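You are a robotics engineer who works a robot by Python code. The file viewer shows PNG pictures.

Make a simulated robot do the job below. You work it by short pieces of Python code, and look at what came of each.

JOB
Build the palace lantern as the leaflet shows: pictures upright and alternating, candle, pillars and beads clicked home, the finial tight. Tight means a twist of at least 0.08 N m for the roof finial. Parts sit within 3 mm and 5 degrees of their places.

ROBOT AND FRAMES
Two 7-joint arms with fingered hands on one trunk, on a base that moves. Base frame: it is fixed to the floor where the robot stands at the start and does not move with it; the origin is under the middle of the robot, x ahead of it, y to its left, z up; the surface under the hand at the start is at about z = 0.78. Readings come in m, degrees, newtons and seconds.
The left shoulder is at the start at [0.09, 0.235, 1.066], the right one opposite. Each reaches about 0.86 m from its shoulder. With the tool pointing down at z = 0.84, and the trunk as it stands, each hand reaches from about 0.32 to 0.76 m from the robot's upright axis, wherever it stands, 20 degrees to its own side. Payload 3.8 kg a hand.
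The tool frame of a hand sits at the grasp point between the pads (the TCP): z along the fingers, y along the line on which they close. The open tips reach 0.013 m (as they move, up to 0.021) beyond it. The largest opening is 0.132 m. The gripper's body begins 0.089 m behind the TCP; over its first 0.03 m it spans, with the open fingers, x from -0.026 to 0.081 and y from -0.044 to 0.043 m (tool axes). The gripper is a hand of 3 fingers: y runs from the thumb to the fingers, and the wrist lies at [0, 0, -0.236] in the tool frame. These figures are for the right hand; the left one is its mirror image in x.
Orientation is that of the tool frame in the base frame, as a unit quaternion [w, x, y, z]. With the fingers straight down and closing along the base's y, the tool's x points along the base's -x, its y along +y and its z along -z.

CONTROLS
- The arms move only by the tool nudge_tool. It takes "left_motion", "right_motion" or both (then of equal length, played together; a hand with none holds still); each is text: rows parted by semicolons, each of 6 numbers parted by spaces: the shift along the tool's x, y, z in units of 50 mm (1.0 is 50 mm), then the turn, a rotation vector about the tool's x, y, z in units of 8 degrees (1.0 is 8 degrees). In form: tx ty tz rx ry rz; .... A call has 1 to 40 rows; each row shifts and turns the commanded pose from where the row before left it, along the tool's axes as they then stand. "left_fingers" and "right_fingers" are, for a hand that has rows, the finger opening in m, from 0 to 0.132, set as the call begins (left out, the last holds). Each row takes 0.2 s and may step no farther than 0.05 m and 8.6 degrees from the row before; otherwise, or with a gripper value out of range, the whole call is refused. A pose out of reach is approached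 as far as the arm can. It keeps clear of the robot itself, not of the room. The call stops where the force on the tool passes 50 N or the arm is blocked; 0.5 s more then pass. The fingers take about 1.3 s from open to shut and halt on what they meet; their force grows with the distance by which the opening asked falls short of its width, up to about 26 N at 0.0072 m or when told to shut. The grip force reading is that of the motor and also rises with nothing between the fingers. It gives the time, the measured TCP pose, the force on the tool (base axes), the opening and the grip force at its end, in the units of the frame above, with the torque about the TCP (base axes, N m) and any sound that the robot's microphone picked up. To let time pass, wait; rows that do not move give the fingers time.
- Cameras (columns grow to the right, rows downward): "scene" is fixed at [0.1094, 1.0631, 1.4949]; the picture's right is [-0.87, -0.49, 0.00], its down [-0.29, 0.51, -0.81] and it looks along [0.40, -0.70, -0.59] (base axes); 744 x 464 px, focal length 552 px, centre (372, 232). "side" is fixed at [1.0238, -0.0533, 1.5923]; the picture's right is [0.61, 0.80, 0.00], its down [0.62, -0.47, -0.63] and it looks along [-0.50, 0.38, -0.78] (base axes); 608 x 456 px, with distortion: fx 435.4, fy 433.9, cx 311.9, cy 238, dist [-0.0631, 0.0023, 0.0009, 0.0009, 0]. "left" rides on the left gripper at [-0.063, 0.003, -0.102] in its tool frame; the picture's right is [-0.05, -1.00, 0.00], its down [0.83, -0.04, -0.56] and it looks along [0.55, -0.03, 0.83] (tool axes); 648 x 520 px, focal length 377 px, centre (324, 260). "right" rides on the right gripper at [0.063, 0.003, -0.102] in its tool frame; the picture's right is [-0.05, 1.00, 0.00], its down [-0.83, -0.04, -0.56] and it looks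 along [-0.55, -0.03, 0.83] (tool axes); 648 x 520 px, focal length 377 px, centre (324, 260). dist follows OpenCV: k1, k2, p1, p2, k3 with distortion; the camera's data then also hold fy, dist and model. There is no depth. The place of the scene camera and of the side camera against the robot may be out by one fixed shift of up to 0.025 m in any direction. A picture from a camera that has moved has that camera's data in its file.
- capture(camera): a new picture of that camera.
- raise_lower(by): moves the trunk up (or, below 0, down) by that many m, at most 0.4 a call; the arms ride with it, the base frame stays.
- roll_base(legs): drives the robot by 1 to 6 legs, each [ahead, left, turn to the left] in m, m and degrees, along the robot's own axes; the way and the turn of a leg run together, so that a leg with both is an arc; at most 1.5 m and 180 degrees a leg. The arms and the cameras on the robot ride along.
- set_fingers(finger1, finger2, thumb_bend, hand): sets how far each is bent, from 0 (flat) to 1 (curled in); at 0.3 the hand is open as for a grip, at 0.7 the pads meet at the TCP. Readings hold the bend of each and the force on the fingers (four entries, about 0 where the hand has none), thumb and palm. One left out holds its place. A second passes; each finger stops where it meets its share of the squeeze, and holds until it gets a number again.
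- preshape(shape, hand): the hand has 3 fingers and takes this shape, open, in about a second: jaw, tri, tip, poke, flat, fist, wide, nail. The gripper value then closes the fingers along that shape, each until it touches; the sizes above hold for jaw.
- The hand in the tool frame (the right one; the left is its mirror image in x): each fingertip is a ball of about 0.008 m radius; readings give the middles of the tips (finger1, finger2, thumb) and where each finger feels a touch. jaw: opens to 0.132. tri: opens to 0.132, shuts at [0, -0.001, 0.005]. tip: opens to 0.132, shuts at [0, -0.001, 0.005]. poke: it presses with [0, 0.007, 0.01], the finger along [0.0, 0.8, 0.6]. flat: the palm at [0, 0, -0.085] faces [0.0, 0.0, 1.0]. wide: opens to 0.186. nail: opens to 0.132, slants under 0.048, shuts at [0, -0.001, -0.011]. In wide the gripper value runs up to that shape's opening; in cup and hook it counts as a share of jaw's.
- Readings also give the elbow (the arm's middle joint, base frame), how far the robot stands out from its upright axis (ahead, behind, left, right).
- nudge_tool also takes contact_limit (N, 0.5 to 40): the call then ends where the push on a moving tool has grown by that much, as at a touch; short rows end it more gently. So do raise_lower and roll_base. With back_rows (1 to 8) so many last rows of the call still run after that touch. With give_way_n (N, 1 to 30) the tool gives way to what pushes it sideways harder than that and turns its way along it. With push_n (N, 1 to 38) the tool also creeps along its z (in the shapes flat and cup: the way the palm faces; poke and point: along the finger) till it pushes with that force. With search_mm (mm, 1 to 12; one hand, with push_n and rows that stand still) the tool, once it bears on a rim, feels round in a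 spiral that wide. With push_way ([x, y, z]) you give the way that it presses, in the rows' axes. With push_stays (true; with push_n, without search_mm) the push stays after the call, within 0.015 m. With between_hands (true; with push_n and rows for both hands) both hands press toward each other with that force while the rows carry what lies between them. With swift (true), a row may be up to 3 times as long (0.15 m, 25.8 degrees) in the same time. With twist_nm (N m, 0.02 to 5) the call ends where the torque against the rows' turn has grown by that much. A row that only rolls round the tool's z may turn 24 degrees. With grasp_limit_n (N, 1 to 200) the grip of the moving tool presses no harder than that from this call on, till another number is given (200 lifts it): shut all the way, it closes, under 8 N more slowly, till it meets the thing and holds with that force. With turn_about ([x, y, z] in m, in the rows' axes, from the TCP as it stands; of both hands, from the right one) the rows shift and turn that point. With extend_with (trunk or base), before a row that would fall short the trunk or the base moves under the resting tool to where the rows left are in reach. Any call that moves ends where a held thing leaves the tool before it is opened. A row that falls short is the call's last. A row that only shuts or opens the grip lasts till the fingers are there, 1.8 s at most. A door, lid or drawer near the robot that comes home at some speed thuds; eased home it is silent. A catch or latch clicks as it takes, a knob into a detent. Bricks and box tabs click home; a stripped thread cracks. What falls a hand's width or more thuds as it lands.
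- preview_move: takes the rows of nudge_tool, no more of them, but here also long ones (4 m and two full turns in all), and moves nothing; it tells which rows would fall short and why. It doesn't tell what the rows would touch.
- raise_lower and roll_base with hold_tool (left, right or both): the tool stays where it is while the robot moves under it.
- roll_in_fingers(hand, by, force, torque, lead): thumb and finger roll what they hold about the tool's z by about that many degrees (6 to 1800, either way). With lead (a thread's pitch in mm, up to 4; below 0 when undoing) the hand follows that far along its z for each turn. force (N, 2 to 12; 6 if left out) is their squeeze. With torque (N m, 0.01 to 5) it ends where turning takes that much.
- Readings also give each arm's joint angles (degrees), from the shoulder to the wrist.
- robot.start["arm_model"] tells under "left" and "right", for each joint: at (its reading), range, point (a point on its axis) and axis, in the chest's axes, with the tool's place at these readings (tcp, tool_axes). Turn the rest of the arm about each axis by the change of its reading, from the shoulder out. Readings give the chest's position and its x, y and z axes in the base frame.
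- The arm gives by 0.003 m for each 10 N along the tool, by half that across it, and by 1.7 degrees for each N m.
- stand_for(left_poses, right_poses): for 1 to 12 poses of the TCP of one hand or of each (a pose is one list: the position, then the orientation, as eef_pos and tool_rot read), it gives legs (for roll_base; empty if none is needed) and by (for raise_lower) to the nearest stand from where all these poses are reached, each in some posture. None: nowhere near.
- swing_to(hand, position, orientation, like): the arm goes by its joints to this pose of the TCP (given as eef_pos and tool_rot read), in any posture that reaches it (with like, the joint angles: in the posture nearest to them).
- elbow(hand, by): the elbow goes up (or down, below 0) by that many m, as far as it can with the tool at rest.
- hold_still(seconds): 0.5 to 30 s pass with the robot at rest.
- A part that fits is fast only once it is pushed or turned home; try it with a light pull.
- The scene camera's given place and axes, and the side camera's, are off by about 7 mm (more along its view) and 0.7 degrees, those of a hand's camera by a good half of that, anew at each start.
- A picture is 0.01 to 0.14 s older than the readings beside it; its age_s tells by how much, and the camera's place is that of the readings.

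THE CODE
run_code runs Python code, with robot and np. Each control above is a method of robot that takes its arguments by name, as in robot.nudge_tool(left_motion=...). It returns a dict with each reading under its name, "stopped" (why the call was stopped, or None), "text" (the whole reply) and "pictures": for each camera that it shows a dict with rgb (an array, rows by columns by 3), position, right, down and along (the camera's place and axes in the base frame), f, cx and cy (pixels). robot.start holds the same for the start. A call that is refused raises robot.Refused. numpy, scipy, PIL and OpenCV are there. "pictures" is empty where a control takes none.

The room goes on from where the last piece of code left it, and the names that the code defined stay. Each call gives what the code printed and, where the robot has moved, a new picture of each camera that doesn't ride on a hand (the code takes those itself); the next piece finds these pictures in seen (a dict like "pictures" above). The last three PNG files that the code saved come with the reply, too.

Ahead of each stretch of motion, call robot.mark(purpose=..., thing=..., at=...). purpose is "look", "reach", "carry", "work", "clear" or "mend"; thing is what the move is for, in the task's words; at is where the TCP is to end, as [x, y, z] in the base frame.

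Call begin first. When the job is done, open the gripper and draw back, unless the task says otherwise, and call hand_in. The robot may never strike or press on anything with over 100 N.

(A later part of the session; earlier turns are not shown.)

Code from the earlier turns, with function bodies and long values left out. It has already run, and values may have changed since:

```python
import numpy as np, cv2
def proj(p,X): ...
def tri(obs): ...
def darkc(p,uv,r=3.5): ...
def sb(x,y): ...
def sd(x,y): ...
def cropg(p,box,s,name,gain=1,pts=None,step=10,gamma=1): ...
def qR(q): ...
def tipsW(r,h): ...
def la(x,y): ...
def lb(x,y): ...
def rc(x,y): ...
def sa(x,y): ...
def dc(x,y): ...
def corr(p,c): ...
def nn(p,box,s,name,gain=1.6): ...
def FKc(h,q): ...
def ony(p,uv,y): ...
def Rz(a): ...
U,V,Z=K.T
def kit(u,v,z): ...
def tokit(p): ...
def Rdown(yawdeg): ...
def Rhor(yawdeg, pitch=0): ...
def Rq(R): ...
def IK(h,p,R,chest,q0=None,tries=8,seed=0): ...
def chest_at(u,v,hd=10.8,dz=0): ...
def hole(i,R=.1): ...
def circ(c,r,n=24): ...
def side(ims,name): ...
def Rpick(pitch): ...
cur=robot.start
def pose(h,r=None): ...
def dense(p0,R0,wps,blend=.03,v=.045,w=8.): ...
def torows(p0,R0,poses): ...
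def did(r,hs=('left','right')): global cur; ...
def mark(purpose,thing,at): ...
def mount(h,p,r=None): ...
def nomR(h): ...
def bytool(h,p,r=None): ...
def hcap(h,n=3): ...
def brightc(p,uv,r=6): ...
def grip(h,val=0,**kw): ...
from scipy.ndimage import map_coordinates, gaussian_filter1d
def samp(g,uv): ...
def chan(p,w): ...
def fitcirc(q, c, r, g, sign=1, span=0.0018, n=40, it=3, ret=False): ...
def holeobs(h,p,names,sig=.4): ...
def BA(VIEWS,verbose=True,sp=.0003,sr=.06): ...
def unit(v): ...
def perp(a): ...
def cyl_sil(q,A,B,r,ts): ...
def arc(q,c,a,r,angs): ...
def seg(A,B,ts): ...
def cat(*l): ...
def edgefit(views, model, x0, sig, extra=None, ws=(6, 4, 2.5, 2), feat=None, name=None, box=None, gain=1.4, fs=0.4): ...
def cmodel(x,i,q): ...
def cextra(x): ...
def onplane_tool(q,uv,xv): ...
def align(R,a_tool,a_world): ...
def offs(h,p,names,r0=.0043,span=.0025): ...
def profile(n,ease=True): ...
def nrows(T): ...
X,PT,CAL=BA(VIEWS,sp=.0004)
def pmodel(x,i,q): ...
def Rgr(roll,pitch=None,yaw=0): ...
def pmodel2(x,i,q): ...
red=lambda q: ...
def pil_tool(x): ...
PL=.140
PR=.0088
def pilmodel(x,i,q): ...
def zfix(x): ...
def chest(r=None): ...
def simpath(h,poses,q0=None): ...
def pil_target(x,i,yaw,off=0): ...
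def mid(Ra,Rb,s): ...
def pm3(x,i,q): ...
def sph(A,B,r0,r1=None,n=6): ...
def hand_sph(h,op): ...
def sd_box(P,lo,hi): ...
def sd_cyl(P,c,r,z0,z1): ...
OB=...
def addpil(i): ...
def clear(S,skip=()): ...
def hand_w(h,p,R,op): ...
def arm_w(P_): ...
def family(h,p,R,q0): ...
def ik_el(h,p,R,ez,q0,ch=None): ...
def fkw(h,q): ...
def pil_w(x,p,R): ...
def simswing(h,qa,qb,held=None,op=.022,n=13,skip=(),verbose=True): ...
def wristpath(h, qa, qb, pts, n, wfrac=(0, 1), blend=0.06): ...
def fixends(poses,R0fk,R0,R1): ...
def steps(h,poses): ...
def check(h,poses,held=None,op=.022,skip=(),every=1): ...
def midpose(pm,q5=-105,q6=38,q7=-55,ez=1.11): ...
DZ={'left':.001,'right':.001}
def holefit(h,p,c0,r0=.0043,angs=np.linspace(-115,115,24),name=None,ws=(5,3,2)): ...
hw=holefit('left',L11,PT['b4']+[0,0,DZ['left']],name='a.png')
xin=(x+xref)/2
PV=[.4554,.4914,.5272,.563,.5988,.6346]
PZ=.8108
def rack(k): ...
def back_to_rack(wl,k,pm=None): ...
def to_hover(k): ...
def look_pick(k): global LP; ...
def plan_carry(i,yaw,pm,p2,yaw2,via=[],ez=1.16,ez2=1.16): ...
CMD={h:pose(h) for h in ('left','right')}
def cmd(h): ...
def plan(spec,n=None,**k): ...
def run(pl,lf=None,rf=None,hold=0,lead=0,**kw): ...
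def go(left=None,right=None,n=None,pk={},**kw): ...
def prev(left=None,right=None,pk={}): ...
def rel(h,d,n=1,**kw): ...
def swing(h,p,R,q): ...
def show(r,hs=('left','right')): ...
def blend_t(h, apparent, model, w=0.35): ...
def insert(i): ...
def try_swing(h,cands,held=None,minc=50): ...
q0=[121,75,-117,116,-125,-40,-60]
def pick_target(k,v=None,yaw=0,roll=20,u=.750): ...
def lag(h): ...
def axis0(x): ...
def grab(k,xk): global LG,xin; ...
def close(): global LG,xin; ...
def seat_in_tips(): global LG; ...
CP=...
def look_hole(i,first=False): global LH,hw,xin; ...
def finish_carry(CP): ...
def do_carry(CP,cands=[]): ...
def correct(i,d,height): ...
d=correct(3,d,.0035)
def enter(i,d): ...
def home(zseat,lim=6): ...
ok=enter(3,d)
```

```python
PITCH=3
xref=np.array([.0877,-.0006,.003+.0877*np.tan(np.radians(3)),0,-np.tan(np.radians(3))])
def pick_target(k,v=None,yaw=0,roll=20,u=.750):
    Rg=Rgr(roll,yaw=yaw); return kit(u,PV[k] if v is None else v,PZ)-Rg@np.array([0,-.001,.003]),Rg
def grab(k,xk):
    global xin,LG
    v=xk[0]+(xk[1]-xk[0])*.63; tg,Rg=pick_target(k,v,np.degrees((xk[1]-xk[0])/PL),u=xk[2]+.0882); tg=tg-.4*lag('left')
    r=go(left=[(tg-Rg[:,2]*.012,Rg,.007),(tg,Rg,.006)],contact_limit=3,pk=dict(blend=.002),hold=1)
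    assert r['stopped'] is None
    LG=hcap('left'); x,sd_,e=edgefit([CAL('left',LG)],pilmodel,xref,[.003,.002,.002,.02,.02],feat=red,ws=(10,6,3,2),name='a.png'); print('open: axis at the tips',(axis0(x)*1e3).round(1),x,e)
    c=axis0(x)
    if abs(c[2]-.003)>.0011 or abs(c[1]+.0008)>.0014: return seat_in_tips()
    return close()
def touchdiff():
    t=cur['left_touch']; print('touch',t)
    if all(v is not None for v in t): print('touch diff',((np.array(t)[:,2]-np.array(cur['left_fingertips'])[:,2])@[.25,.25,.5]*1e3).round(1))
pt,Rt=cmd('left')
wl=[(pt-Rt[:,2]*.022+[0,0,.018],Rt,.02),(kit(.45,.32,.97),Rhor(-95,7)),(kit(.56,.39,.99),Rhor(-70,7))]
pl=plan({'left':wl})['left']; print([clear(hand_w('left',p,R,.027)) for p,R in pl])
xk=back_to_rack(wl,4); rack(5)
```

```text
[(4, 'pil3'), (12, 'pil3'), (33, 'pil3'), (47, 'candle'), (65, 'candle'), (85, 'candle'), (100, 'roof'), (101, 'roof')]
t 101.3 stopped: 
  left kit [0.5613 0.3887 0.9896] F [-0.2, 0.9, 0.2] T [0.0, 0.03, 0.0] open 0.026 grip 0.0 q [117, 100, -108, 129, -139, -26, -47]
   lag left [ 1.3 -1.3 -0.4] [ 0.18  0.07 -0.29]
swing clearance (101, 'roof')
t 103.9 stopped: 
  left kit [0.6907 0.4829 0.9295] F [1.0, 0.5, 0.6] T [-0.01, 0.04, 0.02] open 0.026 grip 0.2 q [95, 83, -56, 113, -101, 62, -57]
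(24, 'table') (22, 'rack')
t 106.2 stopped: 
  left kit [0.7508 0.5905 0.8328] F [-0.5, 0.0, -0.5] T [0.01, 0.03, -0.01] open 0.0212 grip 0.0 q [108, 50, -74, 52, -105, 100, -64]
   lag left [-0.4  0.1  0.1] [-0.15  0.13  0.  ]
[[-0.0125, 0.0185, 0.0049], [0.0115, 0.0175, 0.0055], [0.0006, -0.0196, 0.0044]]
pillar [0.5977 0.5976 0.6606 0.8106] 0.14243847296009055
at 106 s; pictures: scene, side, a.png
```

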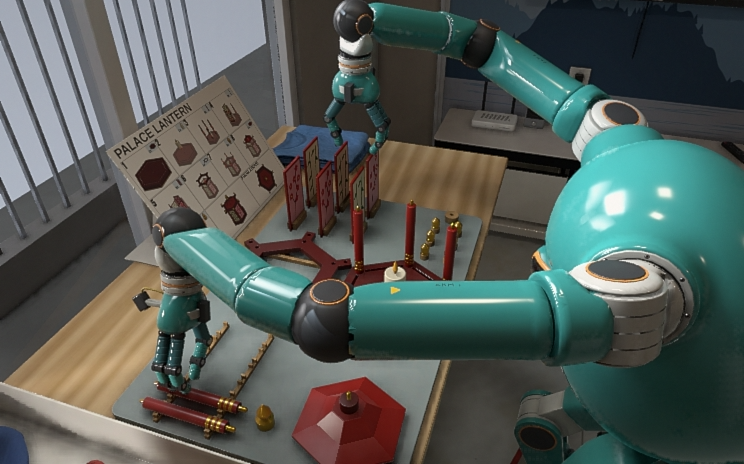

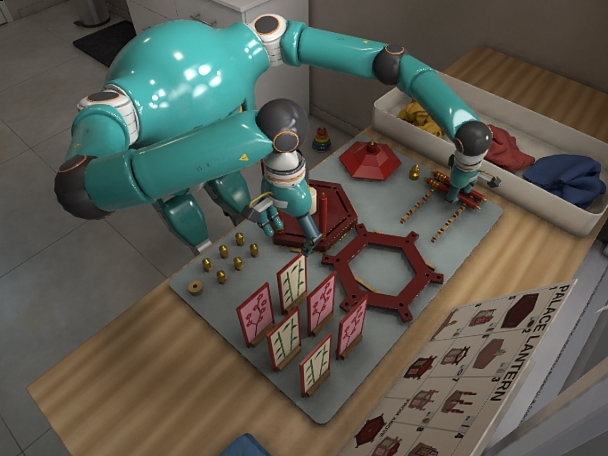

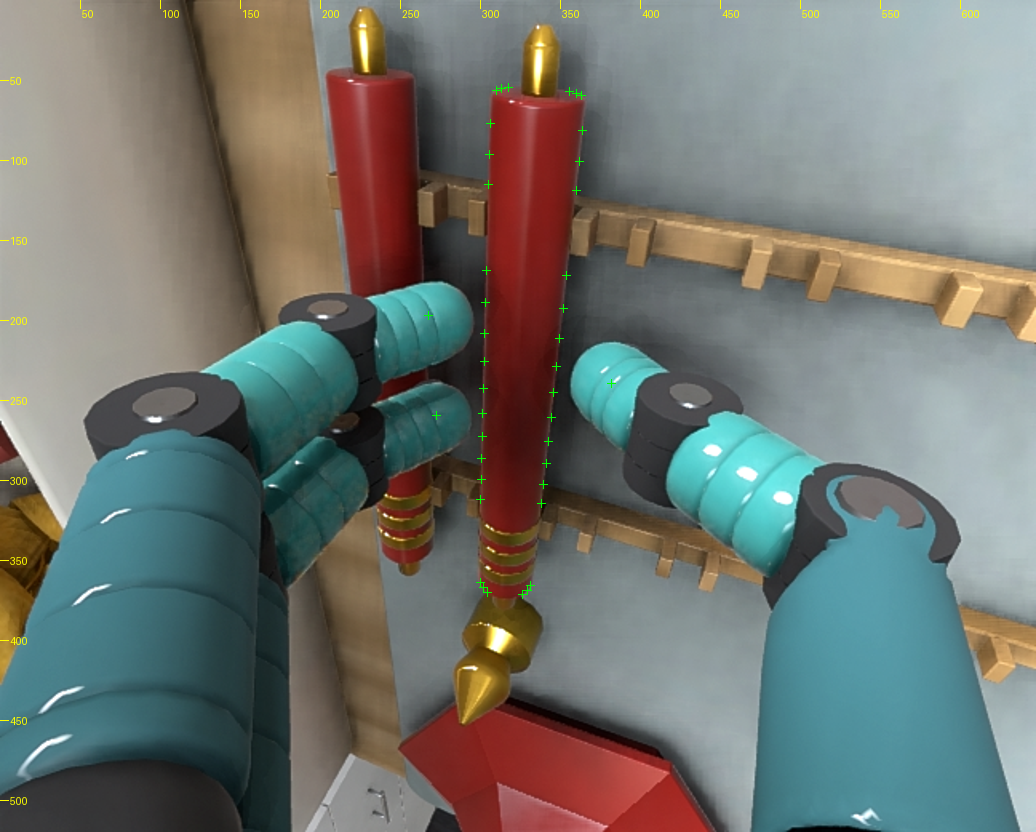

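```python
def plan_carry(i,yaw,pm,p2,yaw2,via=[],ez2=1.15):
    seat,Ri=pil_target(xin,i,yaw,np.array([0,0,DZ['left']])); pt,Rt=cmd('left'); l1=pt-Rt[:,2]*.03
    Rm,qm=midpose(pm); held=lambda p,R:pil_w(xin,p,R)
    w1=[(l1,Rt,.025),(pm*.4+l1*.6+[0,0,.025]+U*.015,mid(Rt,Rm,.25)),(pm,Rm)]
    pl=plan({'left':w1})['left']; qa=simpath('left',pl)[-1][0]
    print('rows 1',len(pl),[clear(held(p,R)) for p,R in pl[:8]],min(clear(hand_w('left',p,R,.016)) for p,R in pl[2:]))
    R2_=pil_target(xin,i,yaw2)[1]; q2_,e,m,_=ik_el('left',p2,R2_,ez2,[121,75,-117,116,-125,-40,-60]); print('swing end',q2_.round(0),round(e,1),round(m))
    print('swing',simswing('left',qa,q2_,held,n=9,verbose=False))
    w3=list(via)+[(seat+[0,0,.05],Ri),(seat+[0,0,.024],Ri,.012)]
    f,T=dense(p2,R2_,w3,blend=.015); pl=[f(s*T) for s in profile(nrows(T))]+[(seat,Ri)]
    sim=simpath('left',pl,q2_)
    print('rows 3',len(pl),min(clear(held(p,R),('base','table','ring')) for p,R in pl),min(clear(hand_w('left',p,R,.027)) for p,R in pl),min(clear(arm_w(s[2])) for s in sim),'end',sim[-1][0].round(0),'err',round(max(s[1] for s in sim),1))
    return dict(i=i,seat=seat,Ri=Ri,w1=w1,p2=p2,R2=R2_,q2=q2_,w3=w3)
ok=grab(4,xk)
if ok:
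    touchdiff(); CP=plan_carry(0,-82,kit(.67,.46,.965),kit(.60,.37,.99),-68)
```

```text
t 107.8 stopped: 
  left kit [0.748  0.597  0.8132] F [-0.5, -0.1, -0.4] T [0.01, -0.01, 0.0] open 0.0212 grip 0.1 q [106, 50, -74, 54, -105, 98, -63]
   lag left [-1.1 -0.5 -0.7] [-0.05  0.01  0.04]
open: axis at the tips [ 0.  -0.7  2.7] [ 0.0872 -0.0006  0.0074 -0.0014 -0.054 ] 0.11726841252079812
t 108.9 stopped: 
  left kit [0.7479 0.5971 0.813 ] F [-0.18, 0.51, 0.16] T [0.05, -0.04, 0.02] open 0.0146 grip 25.5 q [106, 50, -75, 54, -105, 98, -63]
[[-0.012, 0.0137, 0.0049], [0.0113, 0.0137, 0.0048], [0.0, -0.015, 0.0034]] [12.0, 11.4, 0.1, 0.0, 23.0, 0.0]
in hand [ 0.0874 -0.0006  0.0074 -0.0002 -0.0491] [ 0.  -0.6  3.1] 0.1309309310095178
touch [[-0.0122, 0.0085, 0.005], [0.0121, 0.0089, 0.0046], [0.0007, -0.0089, 0.0032]]
touch diff -0.1
rows 1 12 [(19, 'finial'), (21, 'finial'), (37, 'finial'), (57, 'finial'), (62, 'finial'), (64, 'finial'), (69, 'finial'), (76, 'finial')] (71, 'rack')
swing end [ 123.   92. -116.  123. -119.  -30.  -66.] 0.0 21
swing (60, 'base')
rows 3 7 (72, 'candle') (38, 'roof') (40, 'roof') end [ 116.   78. -121.  109. -133.  -47.  -60.] err 0.0
at 109 s; pictures: scene, side, a.png
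```

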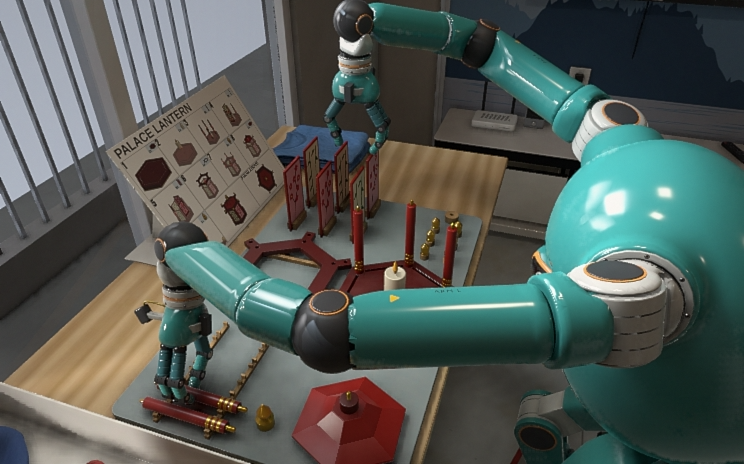

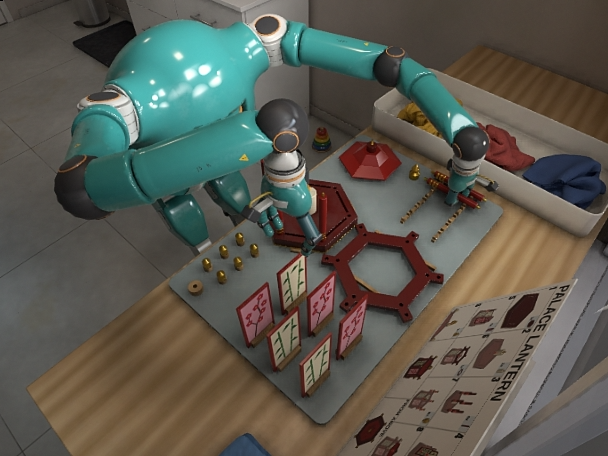

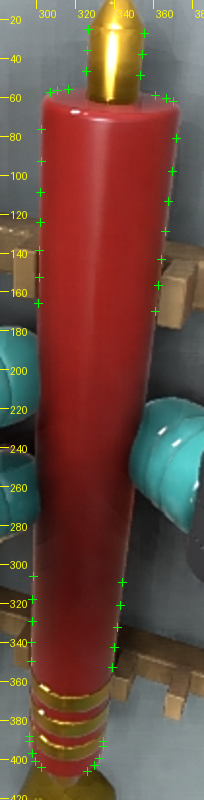

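```python
d=do_carry(CP,[(kit(.61,.375,1.0),pil_target(xin,0,-62)[1],1.15,q0)])
```

```text
t 111.8 stopped: 
  left kit [0.67   0.4596 0.9649] F [0.6, -0.3, -0.6] T [0.01, -0.01, -0.01] open 0.0146 grip 26.0 q [85, 92, -50, 123, -104, 40, -56]
   lag left [-0.  -0.4 -0.1] [-0.05  0.11 -0.05]
cand [0.6  0.37 0.99] [ 123.   92. -116.  123. -119.  -30.  -66.] 21 (59, 'base')
t 114.2 stopped: 
  left kit [0.6026 0.3704 0.9904] F [1.0, -0.3, 0.0] T [0.0, -0.01, -0.05] open 0.0146 grip 26.1 q [118, 93, -109, 123, -122, -28, -63]
(72, 'candle')
t 115.8 stopped: 
  left kit [0.5884 0.3537 0.934 ] F [-0.9, 0.1, -0.7] T [0.01, -0.01, -0.02] open 0.0146 grip 25.9 q [116, 82, -116, 111, -137, -44, -54]
   lag left [ 0.8 -0.6 -0.2] [-0.14 -0.13  0.08]
elbow [0.3801 0.7549 1.1258] [[-0.011, 0.0087, 0.0052], [0.012, 0.0087, 0.005], [0.0003, -0.0095, 0.0029]]
 hole off (kit, mm) [0.54 0.7  0.  ] r 4.17 e 0.04
 in hand [ 0.0863 -0.0002  0.007  -0.0051 -0.1011] axis [ 0.  -0.6 -1.8] peg tip - hole (kit mm) [ 1.05 -1.95  8.96] tilt [-0.82  3.03]
at 116 s; pictures: scene, side, a.png
```

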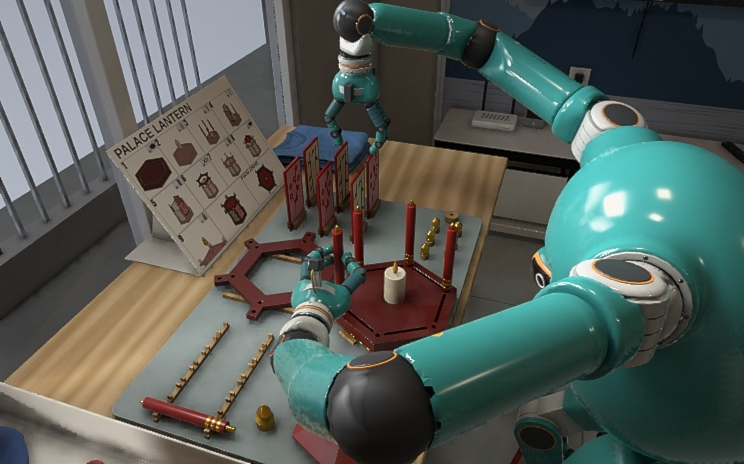

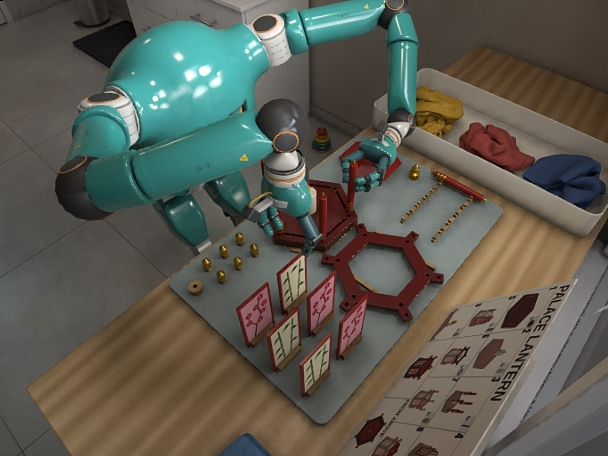

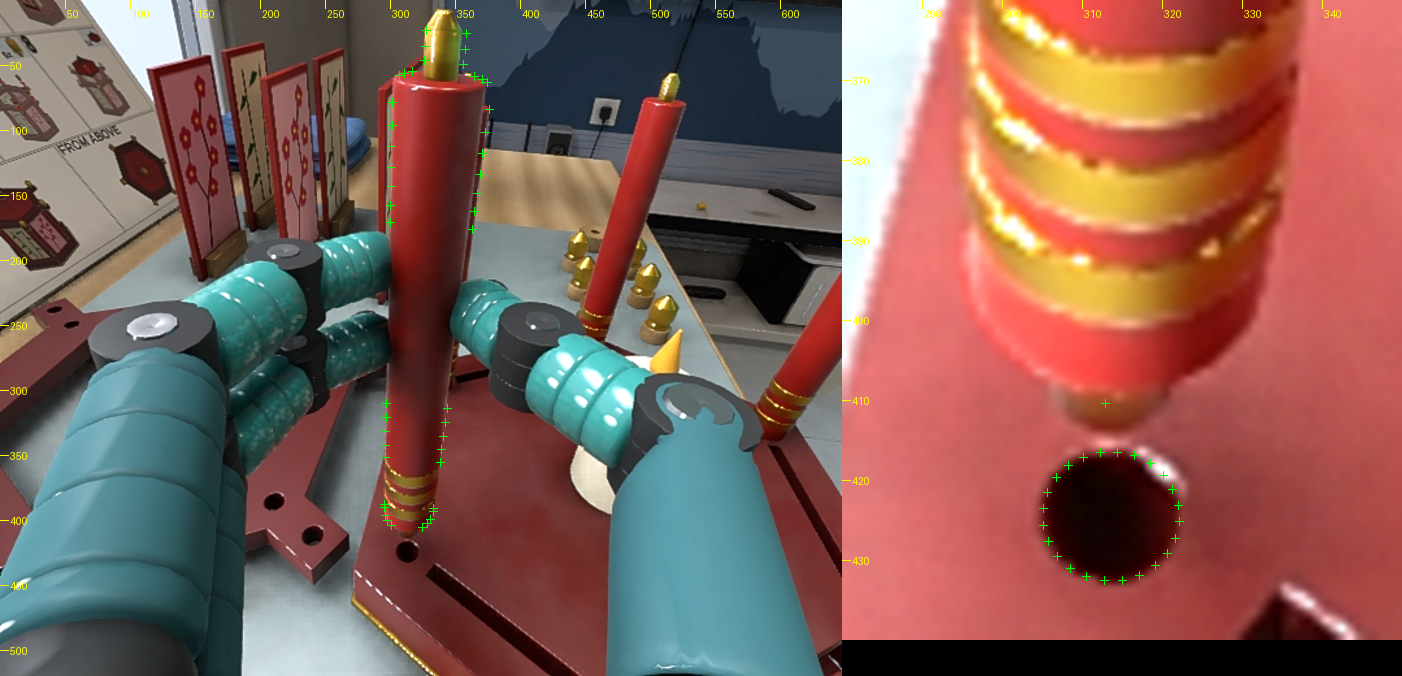

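```python
xg,_,_=edgefit([CAL('left',LG)],pilmodel,xref,[.003,.002,.002,.02,.02],feat=red,ws=(10,6,3,2)); print(xg)
yel=lambda q:np.dstack([chan(q,[0,1.2,-1.0]),chan(q,[.7,-.35,-.35])])
def bandm(x,bs,q):
    pt,Rt=q['tool']; f,a=pil_tool(x); A=pt+Rt@f; a=Rt@a
    return cat(*[arc(q,A+a*b,a,.0092,[-35,-15,0,15,35]) for b in bs])
q=CAL('left',LG); pt,Rt=q['tool']; f,a=pil_tool(xg)
s=np.linspace(0,.035,141); uv=proj(q,np.array([arc(q,pt+Rt@(f+a*b),Rt@a,.0092,[10])[0][0] for b in s])); I=samp(chan(q,[-.3,1.3,-1.0]),uv); g=gaussian_filter1d(I,1.5,order=1)
from scipy.signal import find_peaks
pk=find_peaks(np.abs(g),height=np.abs(g).max()*.3)[0]; print((s[pk]*1e3).round(1),g[pk].round(1))
side([cropg(LG,(280,340,360,430),8,None,1.8),cropg(LH,(280,340,360,430),8,None,1.8)],'b.png')
side([cropg(LG,(290,0,390,100),7,None,1.8),cropg(LH,(290,0,390,100),7,None,1.8)],'c.png')
```

```text
[ 0.0874 -0.0006  0.0074 -0.0002 -0.0491]
[ 1.8  8.2 13.5 17.  22.5 25.8 31.2] [-3.1  4.7 -6.2  5.9 -6.6  5.5 -6.4]
at 116 s; pictures: b.png, c.png
```

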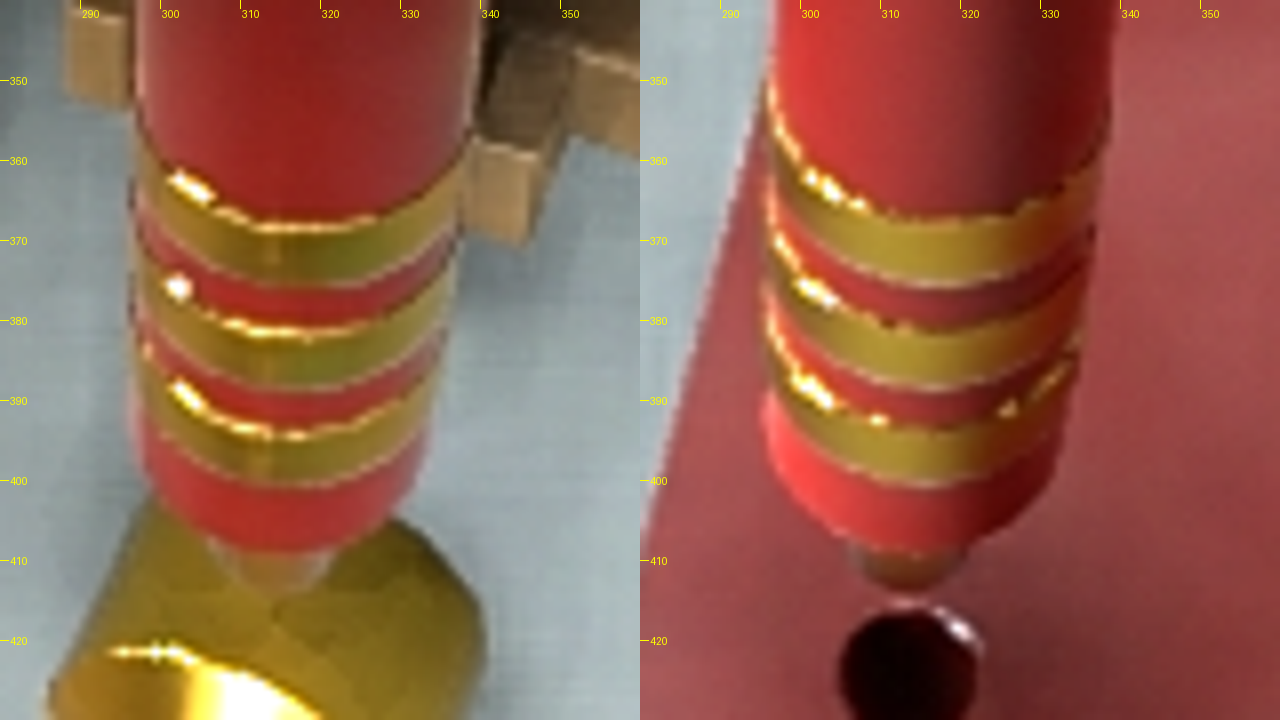

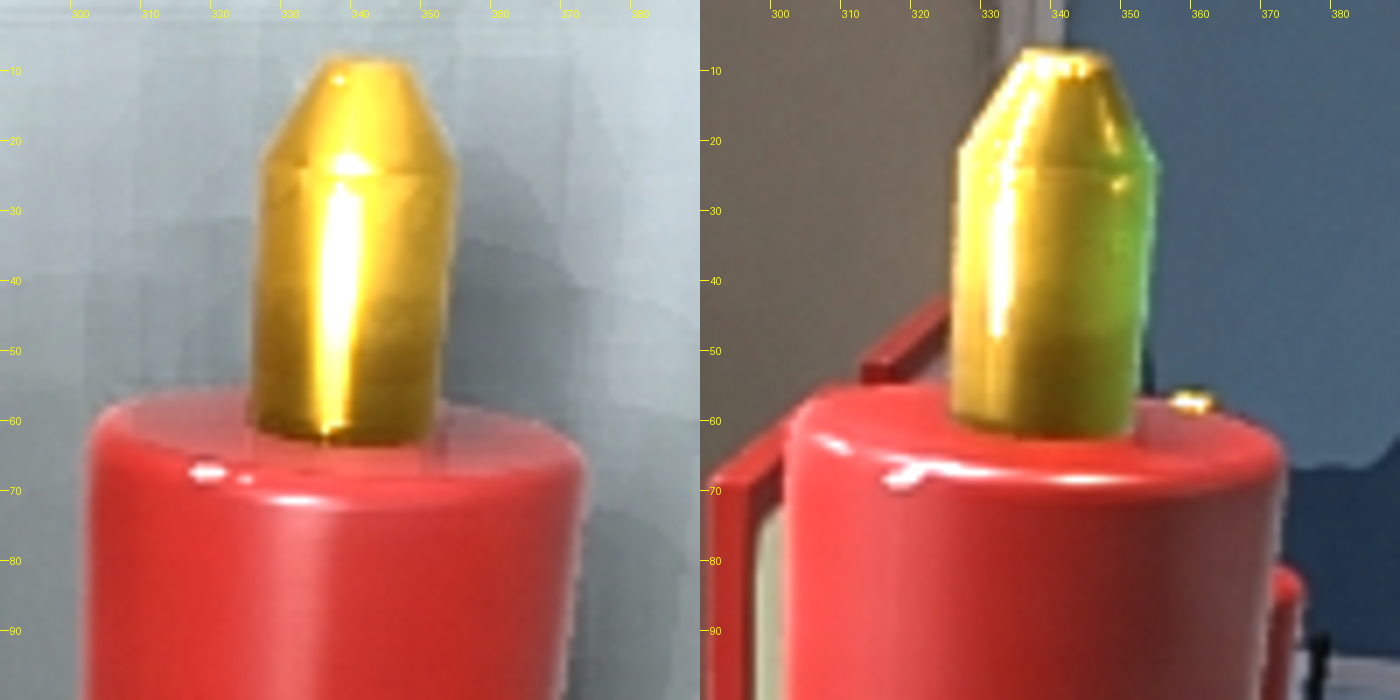

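```python
BS=[.0082,.0135,.017,.0225,.0258,.0312]
def pilmodel2(x,i,q):
    pt,Rt=q['tool']; f,a=pil_tool(x); A=pt+Rt@f; a=Rt@a; B=A+a*PL
    return cat(bandm(x,[BS[0],BS[2],BS[4]],q),cyl_sil(q,A,B,.0092,[.075,.14,.205]),cyl_sil(q,A,B,PR,[.015,.03,.26,.3]),cyl_sil(q,B,B+a*.009,.00335,[.2,.4,.6,.8]),arc(q,B+a*.0002,a,.0034,[-40,-20,0,20,40]))
def track(q,x0,xg):
    c0=axis0(xg); return edgefit([q],pilmodel2,x0,[.002,.002,.002,.02,.02],lambda x:(axis0(x)-c0)[1:]/[.0003,.00005]*.5,feat=yel,ws=(5,2.5,1.5))[0]
xg2=track(CAL('left',LG),xg,xg); print(xg,xg2)
def look_hole(i):
    global xin,hw,LH
    LH=hcap('left'); q=CAL('left',LH)
    xin=xg+track(q,xin,xg)-xg2
    hw=holefit('left',LH,PT[f'b{i}']+[0,0,DZ['left']],angs=np.linspace(-100,100,22))
    pt,Rt=pose('left'); f,a=pil_tool(xin); d=pt+Rt@(f-a*.016)-hw
    print(' in hand',xin,'axis',(axis0(xin)*1e3).round(1),'peg tip - hole (kit mm)',(tokit(d)*1e3).round(2),'tilt',np.degrees(tokit(Rt@a)[:2]).round(2))
    side([cropg(LH,(0,0,648,520),1.3,None,1.4,proj(q,pilmodel2(xin,0,q)[0]),step=50),cropg(LH,(280,370,350,450),8,None,2.,proj(q,np.r_[circ(hw,.0043),[pt+Rt@(f-a*.016)]]))],'a.png')
    return d
xin=xg.copy(); d=look_hole(0)
mark('work','pillar',CP['seat'])
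if np.linalg.norm(d[:2])<.0025: d=correct(0,d,.0035)
```

```text
[ 0.0874 -0.0006  0.0074 -0.0002 -0.0491] [ 0.0877 -0.0007  0.0077 -0.0006 -0.0521]
 hole off (kit, mm) [0.54 0.72 0.  ] r 4.16 e 0.03
 in hand [ 0.0872 -0.0002  0.0076 -0.0025 -0.0511] axis [ 0.  -0.4  3.1] peg tip - hole (kit mm) [ 0.97 -1.74  7.98] tilt [-0.27  0.23]
t 116.7 stopped: 
  left kit [0.5876 0.3561 0.9289] F [0.06, -0.06, -0.27] T [-0.02, 0.0, 0.01] open 0.0146 grip 25.9 q [116, 82, -116, 111, -137, -44, -54]
   lag left [ 0.6  0.4 -0.8] [-0.08 -0.23  0.15]
 hole off (kit, mm) [0.58 1.57 0.  ] r 4.11 e 0.14
 in hand [ 0.0872 -0.0001  0.0076 -0.003  -0.0512] axis [ 0.  -0.4  3.1] peg tip - hole (kit mm) [-0.06  0.31  2.87] tilt [-0.14 -0.06]
at 117 s; pictures: scene, side, a.png
```

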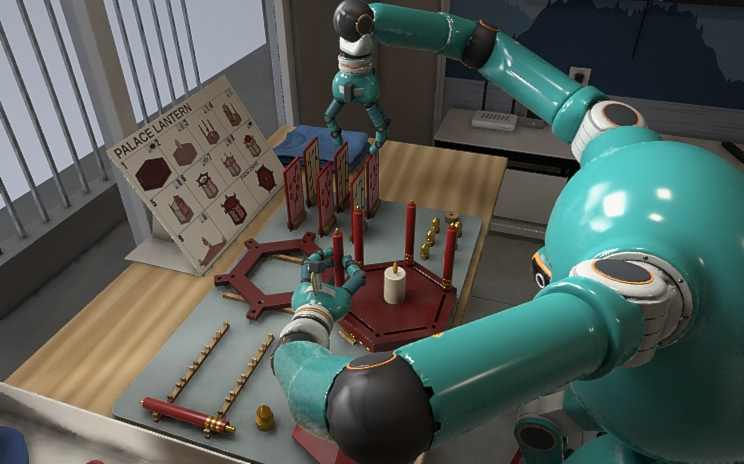

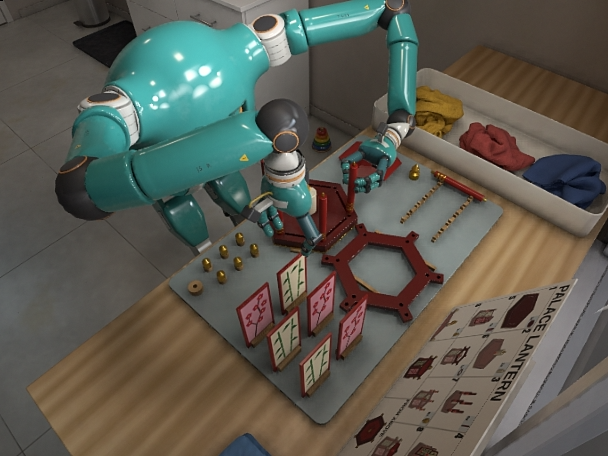

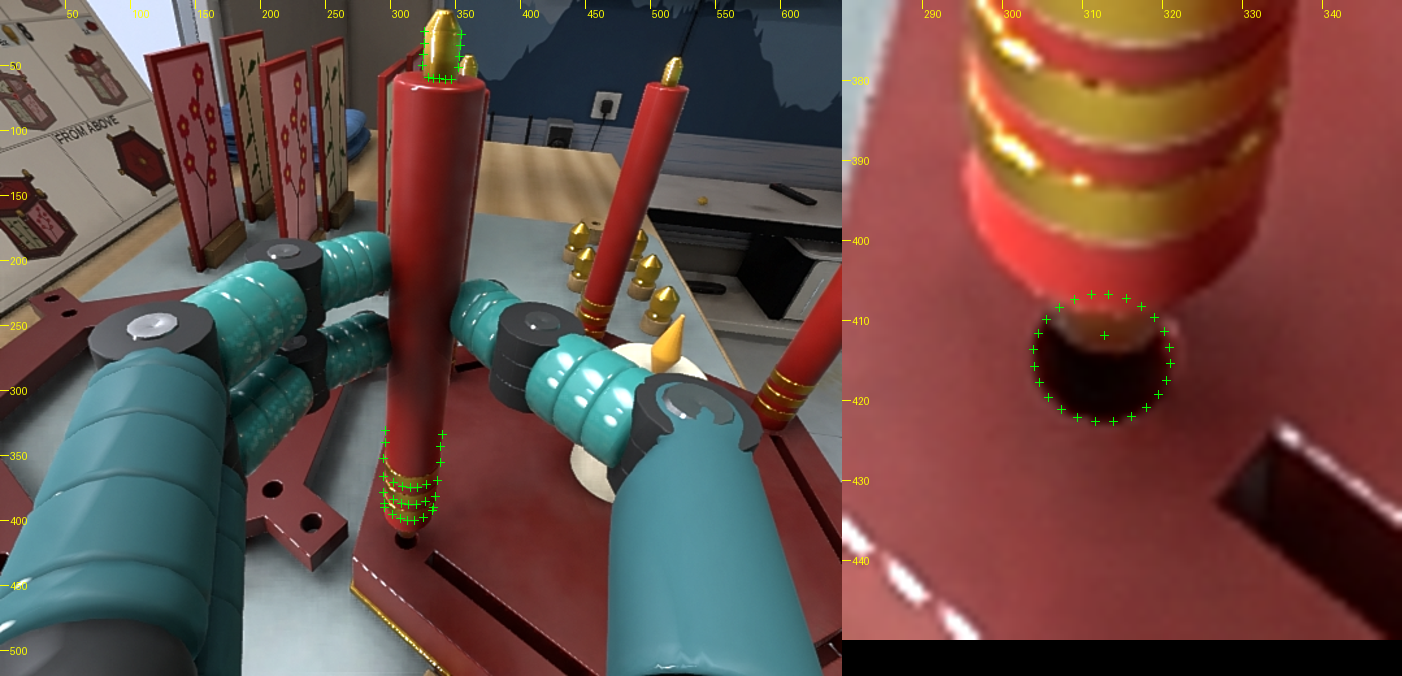

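```python
def home(zseat,lim=6):
    pt,Rt=cmd('left'); p3=pt.copy(); p3[2]=zseat-.002; n=int(np.ceil((pt[2]-p3[2])/.0022))
    r=run({'left':[(pt+(p3-pt)*k/n,Rt) for k in range(1,n+1)]},contact_limit=lim)
    print('height over seat',round((pose('left')[0][2]-zseat)*1e3,1),r.get('left_touch'))
    if 'snap' in r['text']:
        r=rel('left',[0,0,.0011+max(pose('left')[0][2]-CMD['left'][0][2],0)],1,hold=2); return r['left_mean force'][2]<-.8
    return False
ok=enter(0,d); print(ok)
```

```text
t 118.5 stopped: 
  left kit [0.586  0.3545 0.9187] F [-0.6, 0.1, -0.3] T [0.03, 0.02, -0.02] open 0.0148 grip 26.0 q [114, 81, -116, 110, -137, -45, -56]
   lag left [-1.1 -1.  -0.3] [ 0.04 -0.24  0.27]
height over seat 8.7 [[-0.0117, 0.0088, 0.0043], [0.0126, 0.009, 0.0042], [0.0006, -0.0093, 0.0027]]
t 120.6 stopped: stopped in row 6 (left hand): the force on the tool changed by as much as was asked; the commanded pose now li | heard: snap
  left kit [0.5856 0.3547 0.9108] F [0.8, 0.6, 0.8] T [0.03, -0.01, 0.03] open 0.0148 grip 26.1 q [113, 80, -115, 110, -136, -45, -57]
   lag left [-1.5 -0.7  0. ] [-0.2  -0.34  0.02]
height over seat 0.8 [[-0.0123, 0.0091, 0.0047], [0.0124, 0.0093, 0.004], [0.0001, -0.0092, 0.0029]]
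t 121.2 stopped: 
  left kit [0.5857 0.3549 0.911 ] F [0.06, 0.13, -1.57] T [0.03, 0.0, 0.02] open 0.0148 grip 25.2 q [113, 80, -115, 110, -136, -45, -57]
   lag left [-1.4 -0.5 -0.9] [-0.2  -0.34  0.02]
True
at 121 s; pictures: scene, side
```

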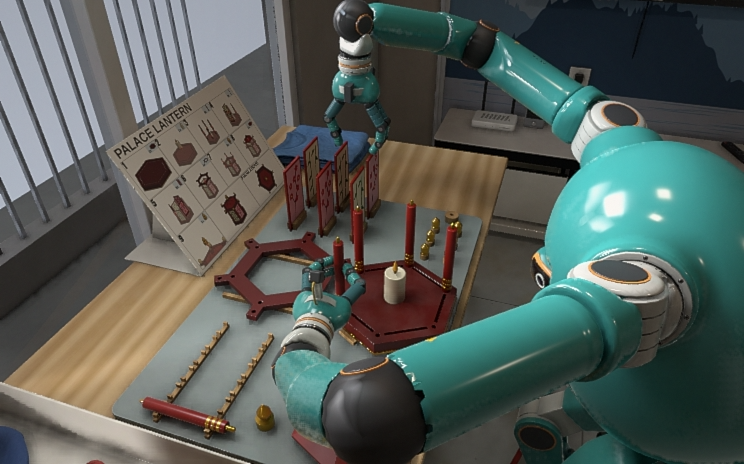

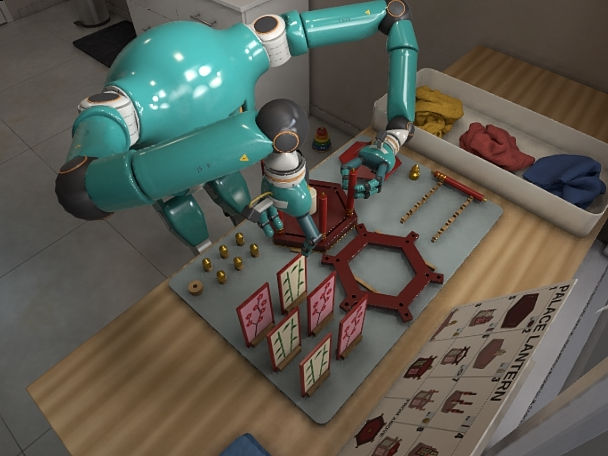

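```python
addpil(0); del OB['rack']; OB['rack']=lambda P:sd_box(P,[.645,PV[5]-.009,.78],[.813,.645,.821])
pt,Rt=cmd('left')
wl=[(pt-Rt[:,2]*.022+[0,0,.018],Rt,.02),(kit(.595,.425,.975),Rhor(-70,5))]
pl=plan({'left':wl})['left']; print([clear(hand_w('left',p,R,.027)) for p,R in pl])
xk=back_to_rack(wl,5,kit(.70,.52,.93)); del OB['rack']
```

```text
[(6, 'pil0'), (16, 'pil0'), (38, 'pil0'), (47, 'pil0')]
t 123.3 stopped: 
  left kit [0.5955 0.424  0.9751] F [-0.5, 0.4, 0.3] T [0.03, -0.02, 0.0] open 0.0282 grip 0.0 q [121, 98, -116, 119, -140, -36, -47]
   lag left [ 0.5 -1.   0.1] [ 0.17 -0.    0.15]
swing clearance (48, 'pil0')
t 126.2 stopped: 
  left kit [0.7002 0.5196 0.9293] F [0.4, -1.3, -0.5] T [0.02, 0.05, 0.02] open 0.0282 grip 0.1 q [94, 86, -55, 111, -100, 63, -57]
(24, 'table') (24, 'rack')
t 128.4 stopped: 
  left kit [0.7507 0.6253 0.8333] F [-0.3, -0.8, 0.5] T [0.01, -0.04, 0.01] open 0.021 grip 0.2 q [107, 53, -73, 53, -106, 99, -67]
   lag left [-0.5 -0.9  0.6] [-0.07 -0.24  0.05]
[[-0.0113, 0.0176, 0.0046], [0.0119, 0.0181, 0.0049], [0.0, -0.0187, 0.0039]]
pillar [0.6335 0.6333 0.6604 0.8112] 0.14654553470870552
at 128 s; pictures: scene, side, a.png
```

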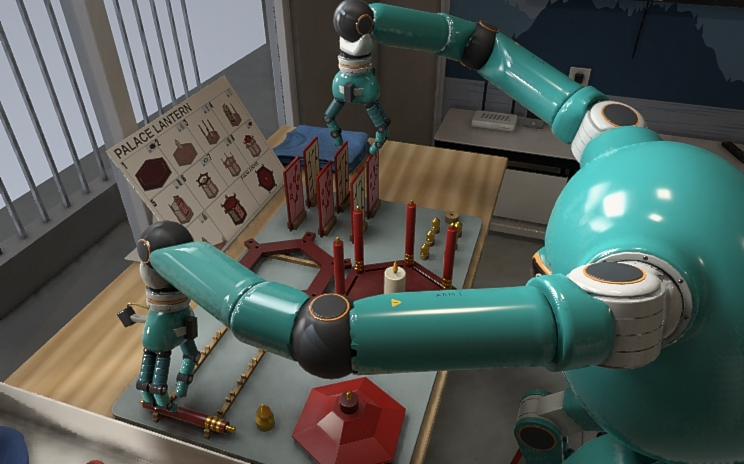

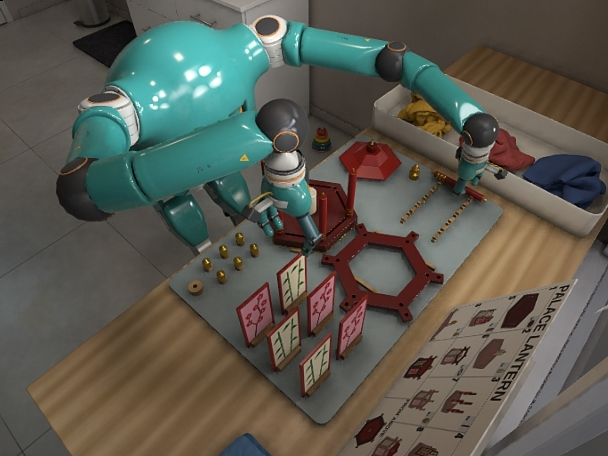

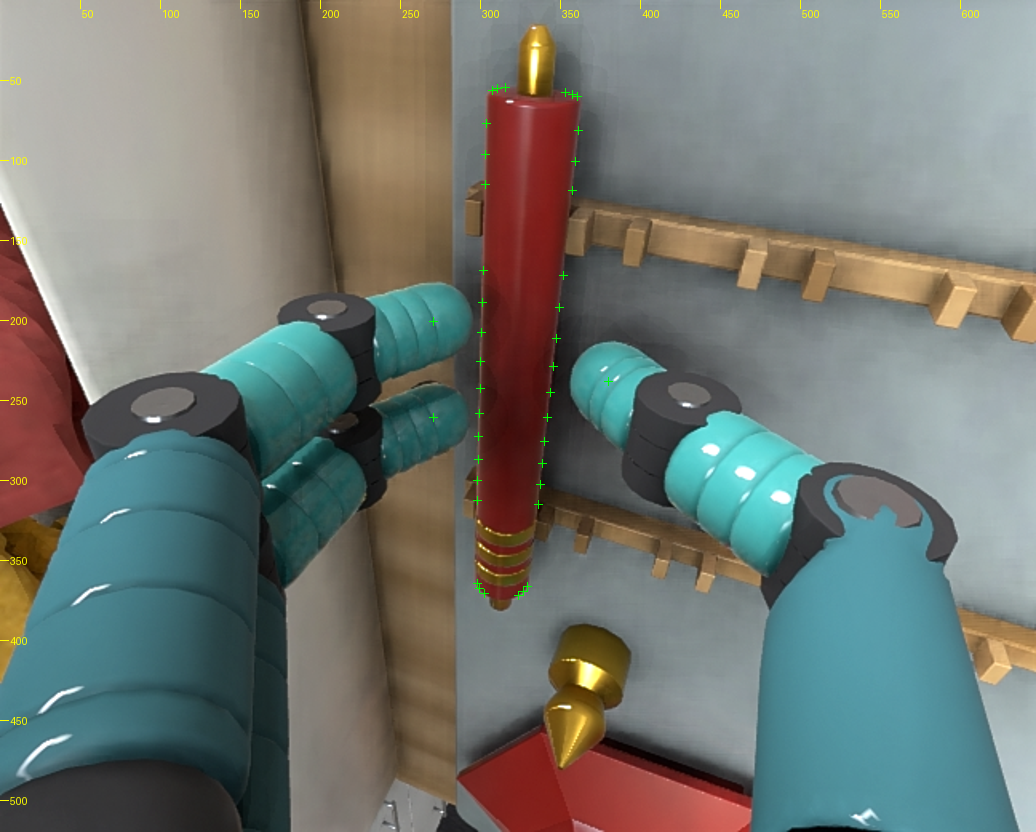

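```python
FINV=[LP]
ok=grab(5,xk)
if ok:
    touchdiff(); xg=xin.copy(); xg2=track(CAL('left',LG),xg,xg)
    for p2,y2 in [(kit(.55,.43,.995),-62),(kit(.57,.44,.995),-58)]:
        CP=plan_carry(2,-89,kit(.665,.52,.97),p2,y2,via=[(kit(.45,.385,.98),pil_target(xin,2,-83)[1])],ez2=1.14)
```

```text
t 129.8 stopped: 
  left kit [0.7498 0.6333 0.814 ] F [-0.5, -0.5, -0.7] T [0.0, 0.0, 0.0] open 0.021 grip 0.0 q [105, 54, -73, 54, -107, 97, -66]
   lag left [ 0.8 -0.3  0.3] [-0.07 -0.24  0.12]
open: axis at the tips [ 0.  -0.7  4.5] [ 0.0874 -0.0004  0.0076 -0.0041 -0.0359] 0.24775292657984394
t 130.5 stopped: 
  left kit [0.7489 0.635  0.8135] F [-0.6, -0.9, 1.8] T [-0.01, -0.03, 0.03] open 0.0211 grip 0.0 q [105, 54, -73, 53, -107, 97, -67]
   lag left [-0.   0.8  1.4] [-0.18 -0.21  0.01]
open: axis at the tips [ 0.  -1.   1.9]
t 131.6 stopped: 
  left kit [0.749  0.6348 0.8115] F [0.41, -0.01, 0.65] T [-0.01, -0.01, -0.01] open 0.0164 grip 25.7 q [105, 54, -73, 53, -107, 97, -67]
[[-0.0119, 0.0135, 0.0056], [0.0121, 0.0141, 0.0048], [0.0001, -0.0149, 0.0031]] [11.4, 11.3, 0.0, 0.0, 22.4, 0.0]
in hand [ 0.088  -0.0004  0.0045 -0.0025 -0.0417] [ 0.  -0.7  0.9] 0.13992765274978658
touch [[-0.0111, 0.0093, 0.0035], [0.0122, 0.009, 0.0039], [0.0002, -0.0089, 0.0018]]
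touch diff -1.4
rows 1 12 [(24, 'table'), (22, 'finial'), (29, 'finial'), (45, 'finial'), (47, 'finial'), (45, 'finial'), (44, 'finial'), (45, 'finial')] (73, 'tray')
swing end [  77.  109.  -70.  134. -123.  -28.  -63.] 0.0 10
swing (61, 'finial')
rows 3 9 (68, 'candle') (50, 'roof') (53, 'roof') end [  85.   96.  -93.  137. -151.  -35.  -60.] err 0.0
rows 1 12 [(24, 'table'), (22, 'finial'), (29, 'finial'), (45, 'finial'), (47, 'finial'), (45, 'finial'), (44, 'finial'), (45, 'finial')] (73, 'tray')
swing end [  91.  109.  -84.  133. -117.  -26.  -69.] 0.0 11
swing (61, 'finial')
rows 3 9 (68, 'candle') (50, 'roof') (53, 'roof') end [  93.   95. -102.  137. -148.  -36.  -64.] err 0.0
at 132 s; pictures: scene, side, a.png
```

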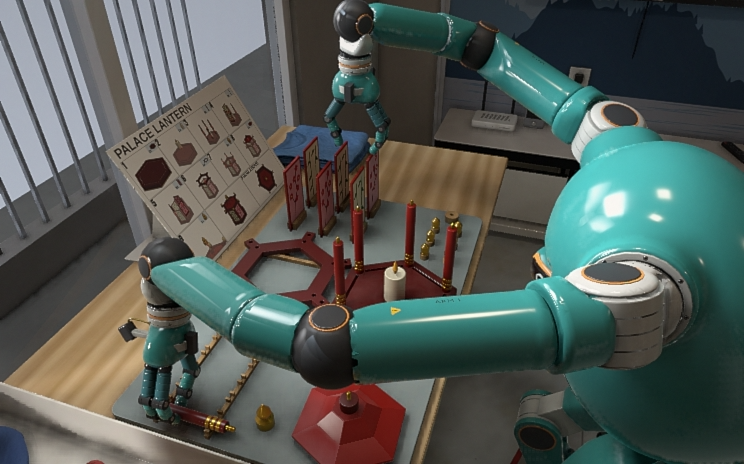

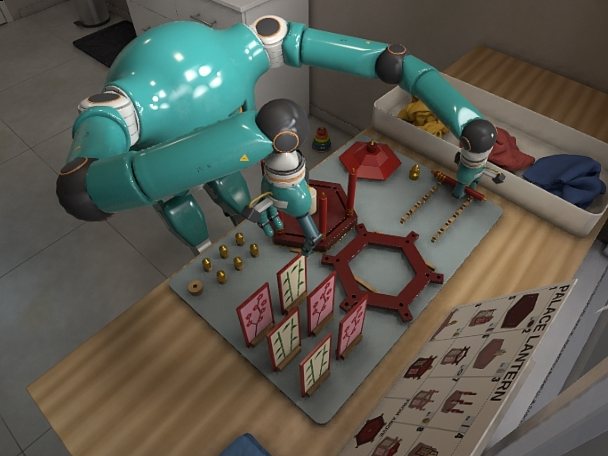

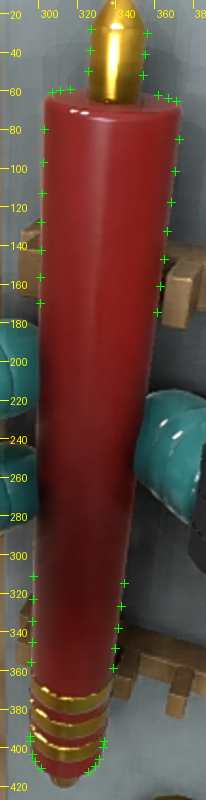

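```python
mark('mend','pillar',pose('left')[0]-cmd('left')[1][:,2]*.002)
r=rel('left',-cmd('left')[1][:,2]*.0021,1,lf=.019,lead=1,hold=1)
close(); touchdiff(); xg=xin.copy(); xg2=track(CAL('left',LG),xg,xg)
for p2,y2,ez in [(kit(.57,.44,.995),-58,1.15),(kit(.58,.43,.995),-60,1.15)]:
    CP=plan_carry(2,-88,kit(.665,.52,.97),p2,y2,via=[(kit(.45,.385,.98),pil_target(xin,2,-83)[1])],ez2=ez)
```

```text
t 132.3 stopped: 
  left kit [0.7493 0.6335 0.8148] F [-0.4, 1.2, 0.9] T [-0.03, -0.03, -0.01] open 0.0189 grip 0.1 q [105, 54, -73, 54, -107, 97, -66]
   lag left [ 0.3 -0.   0.7] [-0.07 -0.24  0.12]
t 133.0 stopped: 
  left kit [0.7493 0.6335 0.8148] F [0.26, 0.1, 0.22] T [-0.02, -0.04, -0.01] open 0.0175 grip 25.5 q [105, 54, -73, 54, -107, 97, -66]
[[-0.0118, 0.0153, 0.0042], [0.0121, 0.0143, 0.0041], [0.0, -0.0137, 0.0028]] [11.0, 10.9, 0.0, 0.0, 21.6, 0.0]
in hand [ 0.088  -0.0002  0.0076 -0.0005 -0.0764] [ 0.  -0.3  0.8] 0.2478516467212289
touch [[-0.0106, 0.0089, 0.0028], [0.0119, 0.0089, 0.0033], [0.0002, -0.0097, 0.0007]]
touch diff -1.6
rows 1 12 [(25, 'table'), (22, 'finial'), (28, 'finial'), (43, 'finial'), (45, 'finial'), (43, 'finial'), (42, 'finial'), (43, 'finial')] (74, 'tray')
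swing end [ 149.  109. -144.  132. -121.  -25.  -67.] 0.0 3
swing (60, 'finial')
rows 3 9 (67, 'candle') (55, 'candle') (61, 'roof') end [ 115.   94. -127.  138. -140.  -37.  -72.] err 0.0
rows 1 12 [(25, 'table'), (22, 'finial'), (28, 'finial'), (43, 'finial'), (45, 'finial'), (43, 'finial'), (42, 'finial'), (43, 'finial')] (74, 'tray')
swing end [ 130.  106. -123.  130. -122.  -26.  -64.] 0.0 14
swing (58, 'pil0')
rows 3 9 (58, 'pil0') (55, 'candle') (61, 'roof') end [ 115.   94. -127.  138. -140.  -37.  -72.] err 0.0
at 133 s; pictures: scene, side, a.png
```

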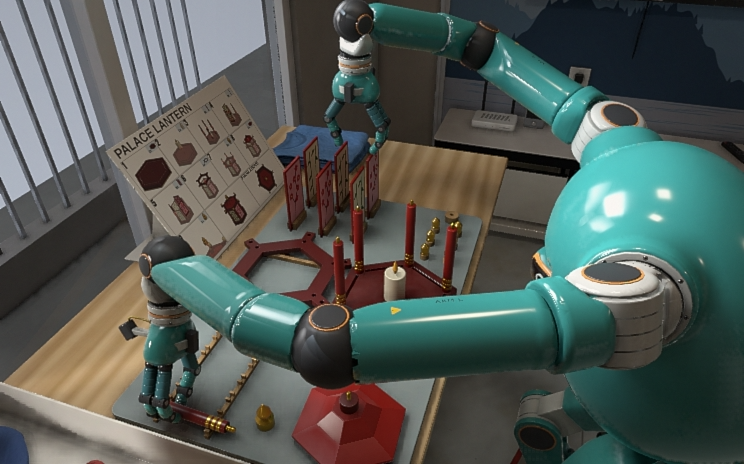

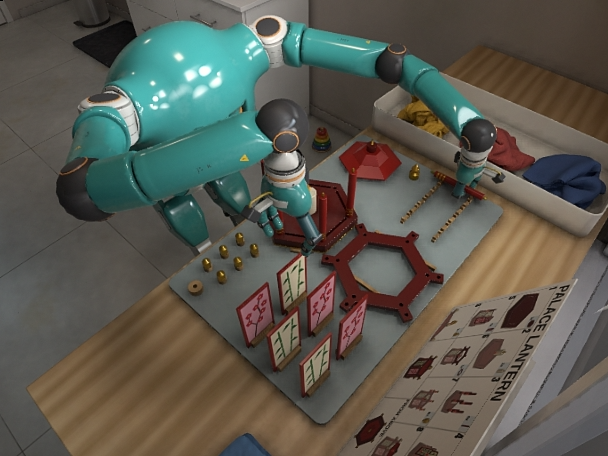

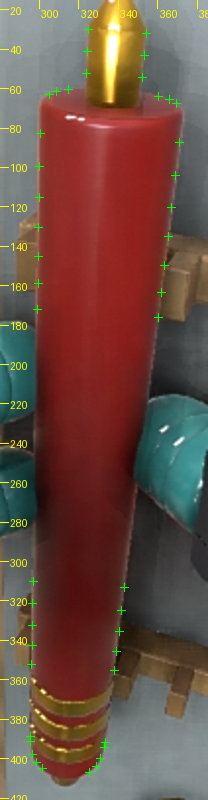

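```python
r=grip('left',.023)
LG=hcap('left'); x,sd_,e=edgefit([CAL('left',LG)],pilmodel,xref,[.003,.002,.002,.02,.02],feat=red,ws=(10,6,3,2),name='a.png'); c=axis0(x); print('open: axis at the tips',(c*1e3).round(1),x,e,r['left_fingertips'])
if abs(c[2]-.0034)<.0009 and abs(c[1]+.0008)<.0016:
    close(); touchdiff()
```

```text
t 133.8 stopped: 
  left kit [0.7493 0.6335 0.8148] F [-0.02, -0.11, 0.23] T [-0.03, 0.01, 0.02] open 0.0215 grip 0.0 q [105, 54, -73, 54, -107, 97, -66]
open: axis at the tips [ 0.  -0.5  1.8] [ 0.0879  0.      0.0084 -0.006  -0.0751] 0.14678760747059014 [[-0.0115, 0.016, 0.0046], [0.0112, 0.0171, 0.0051], [-0.0001, -0.0184, 0.0017]]
at 134 s; pictures: scene, side, a.png
```

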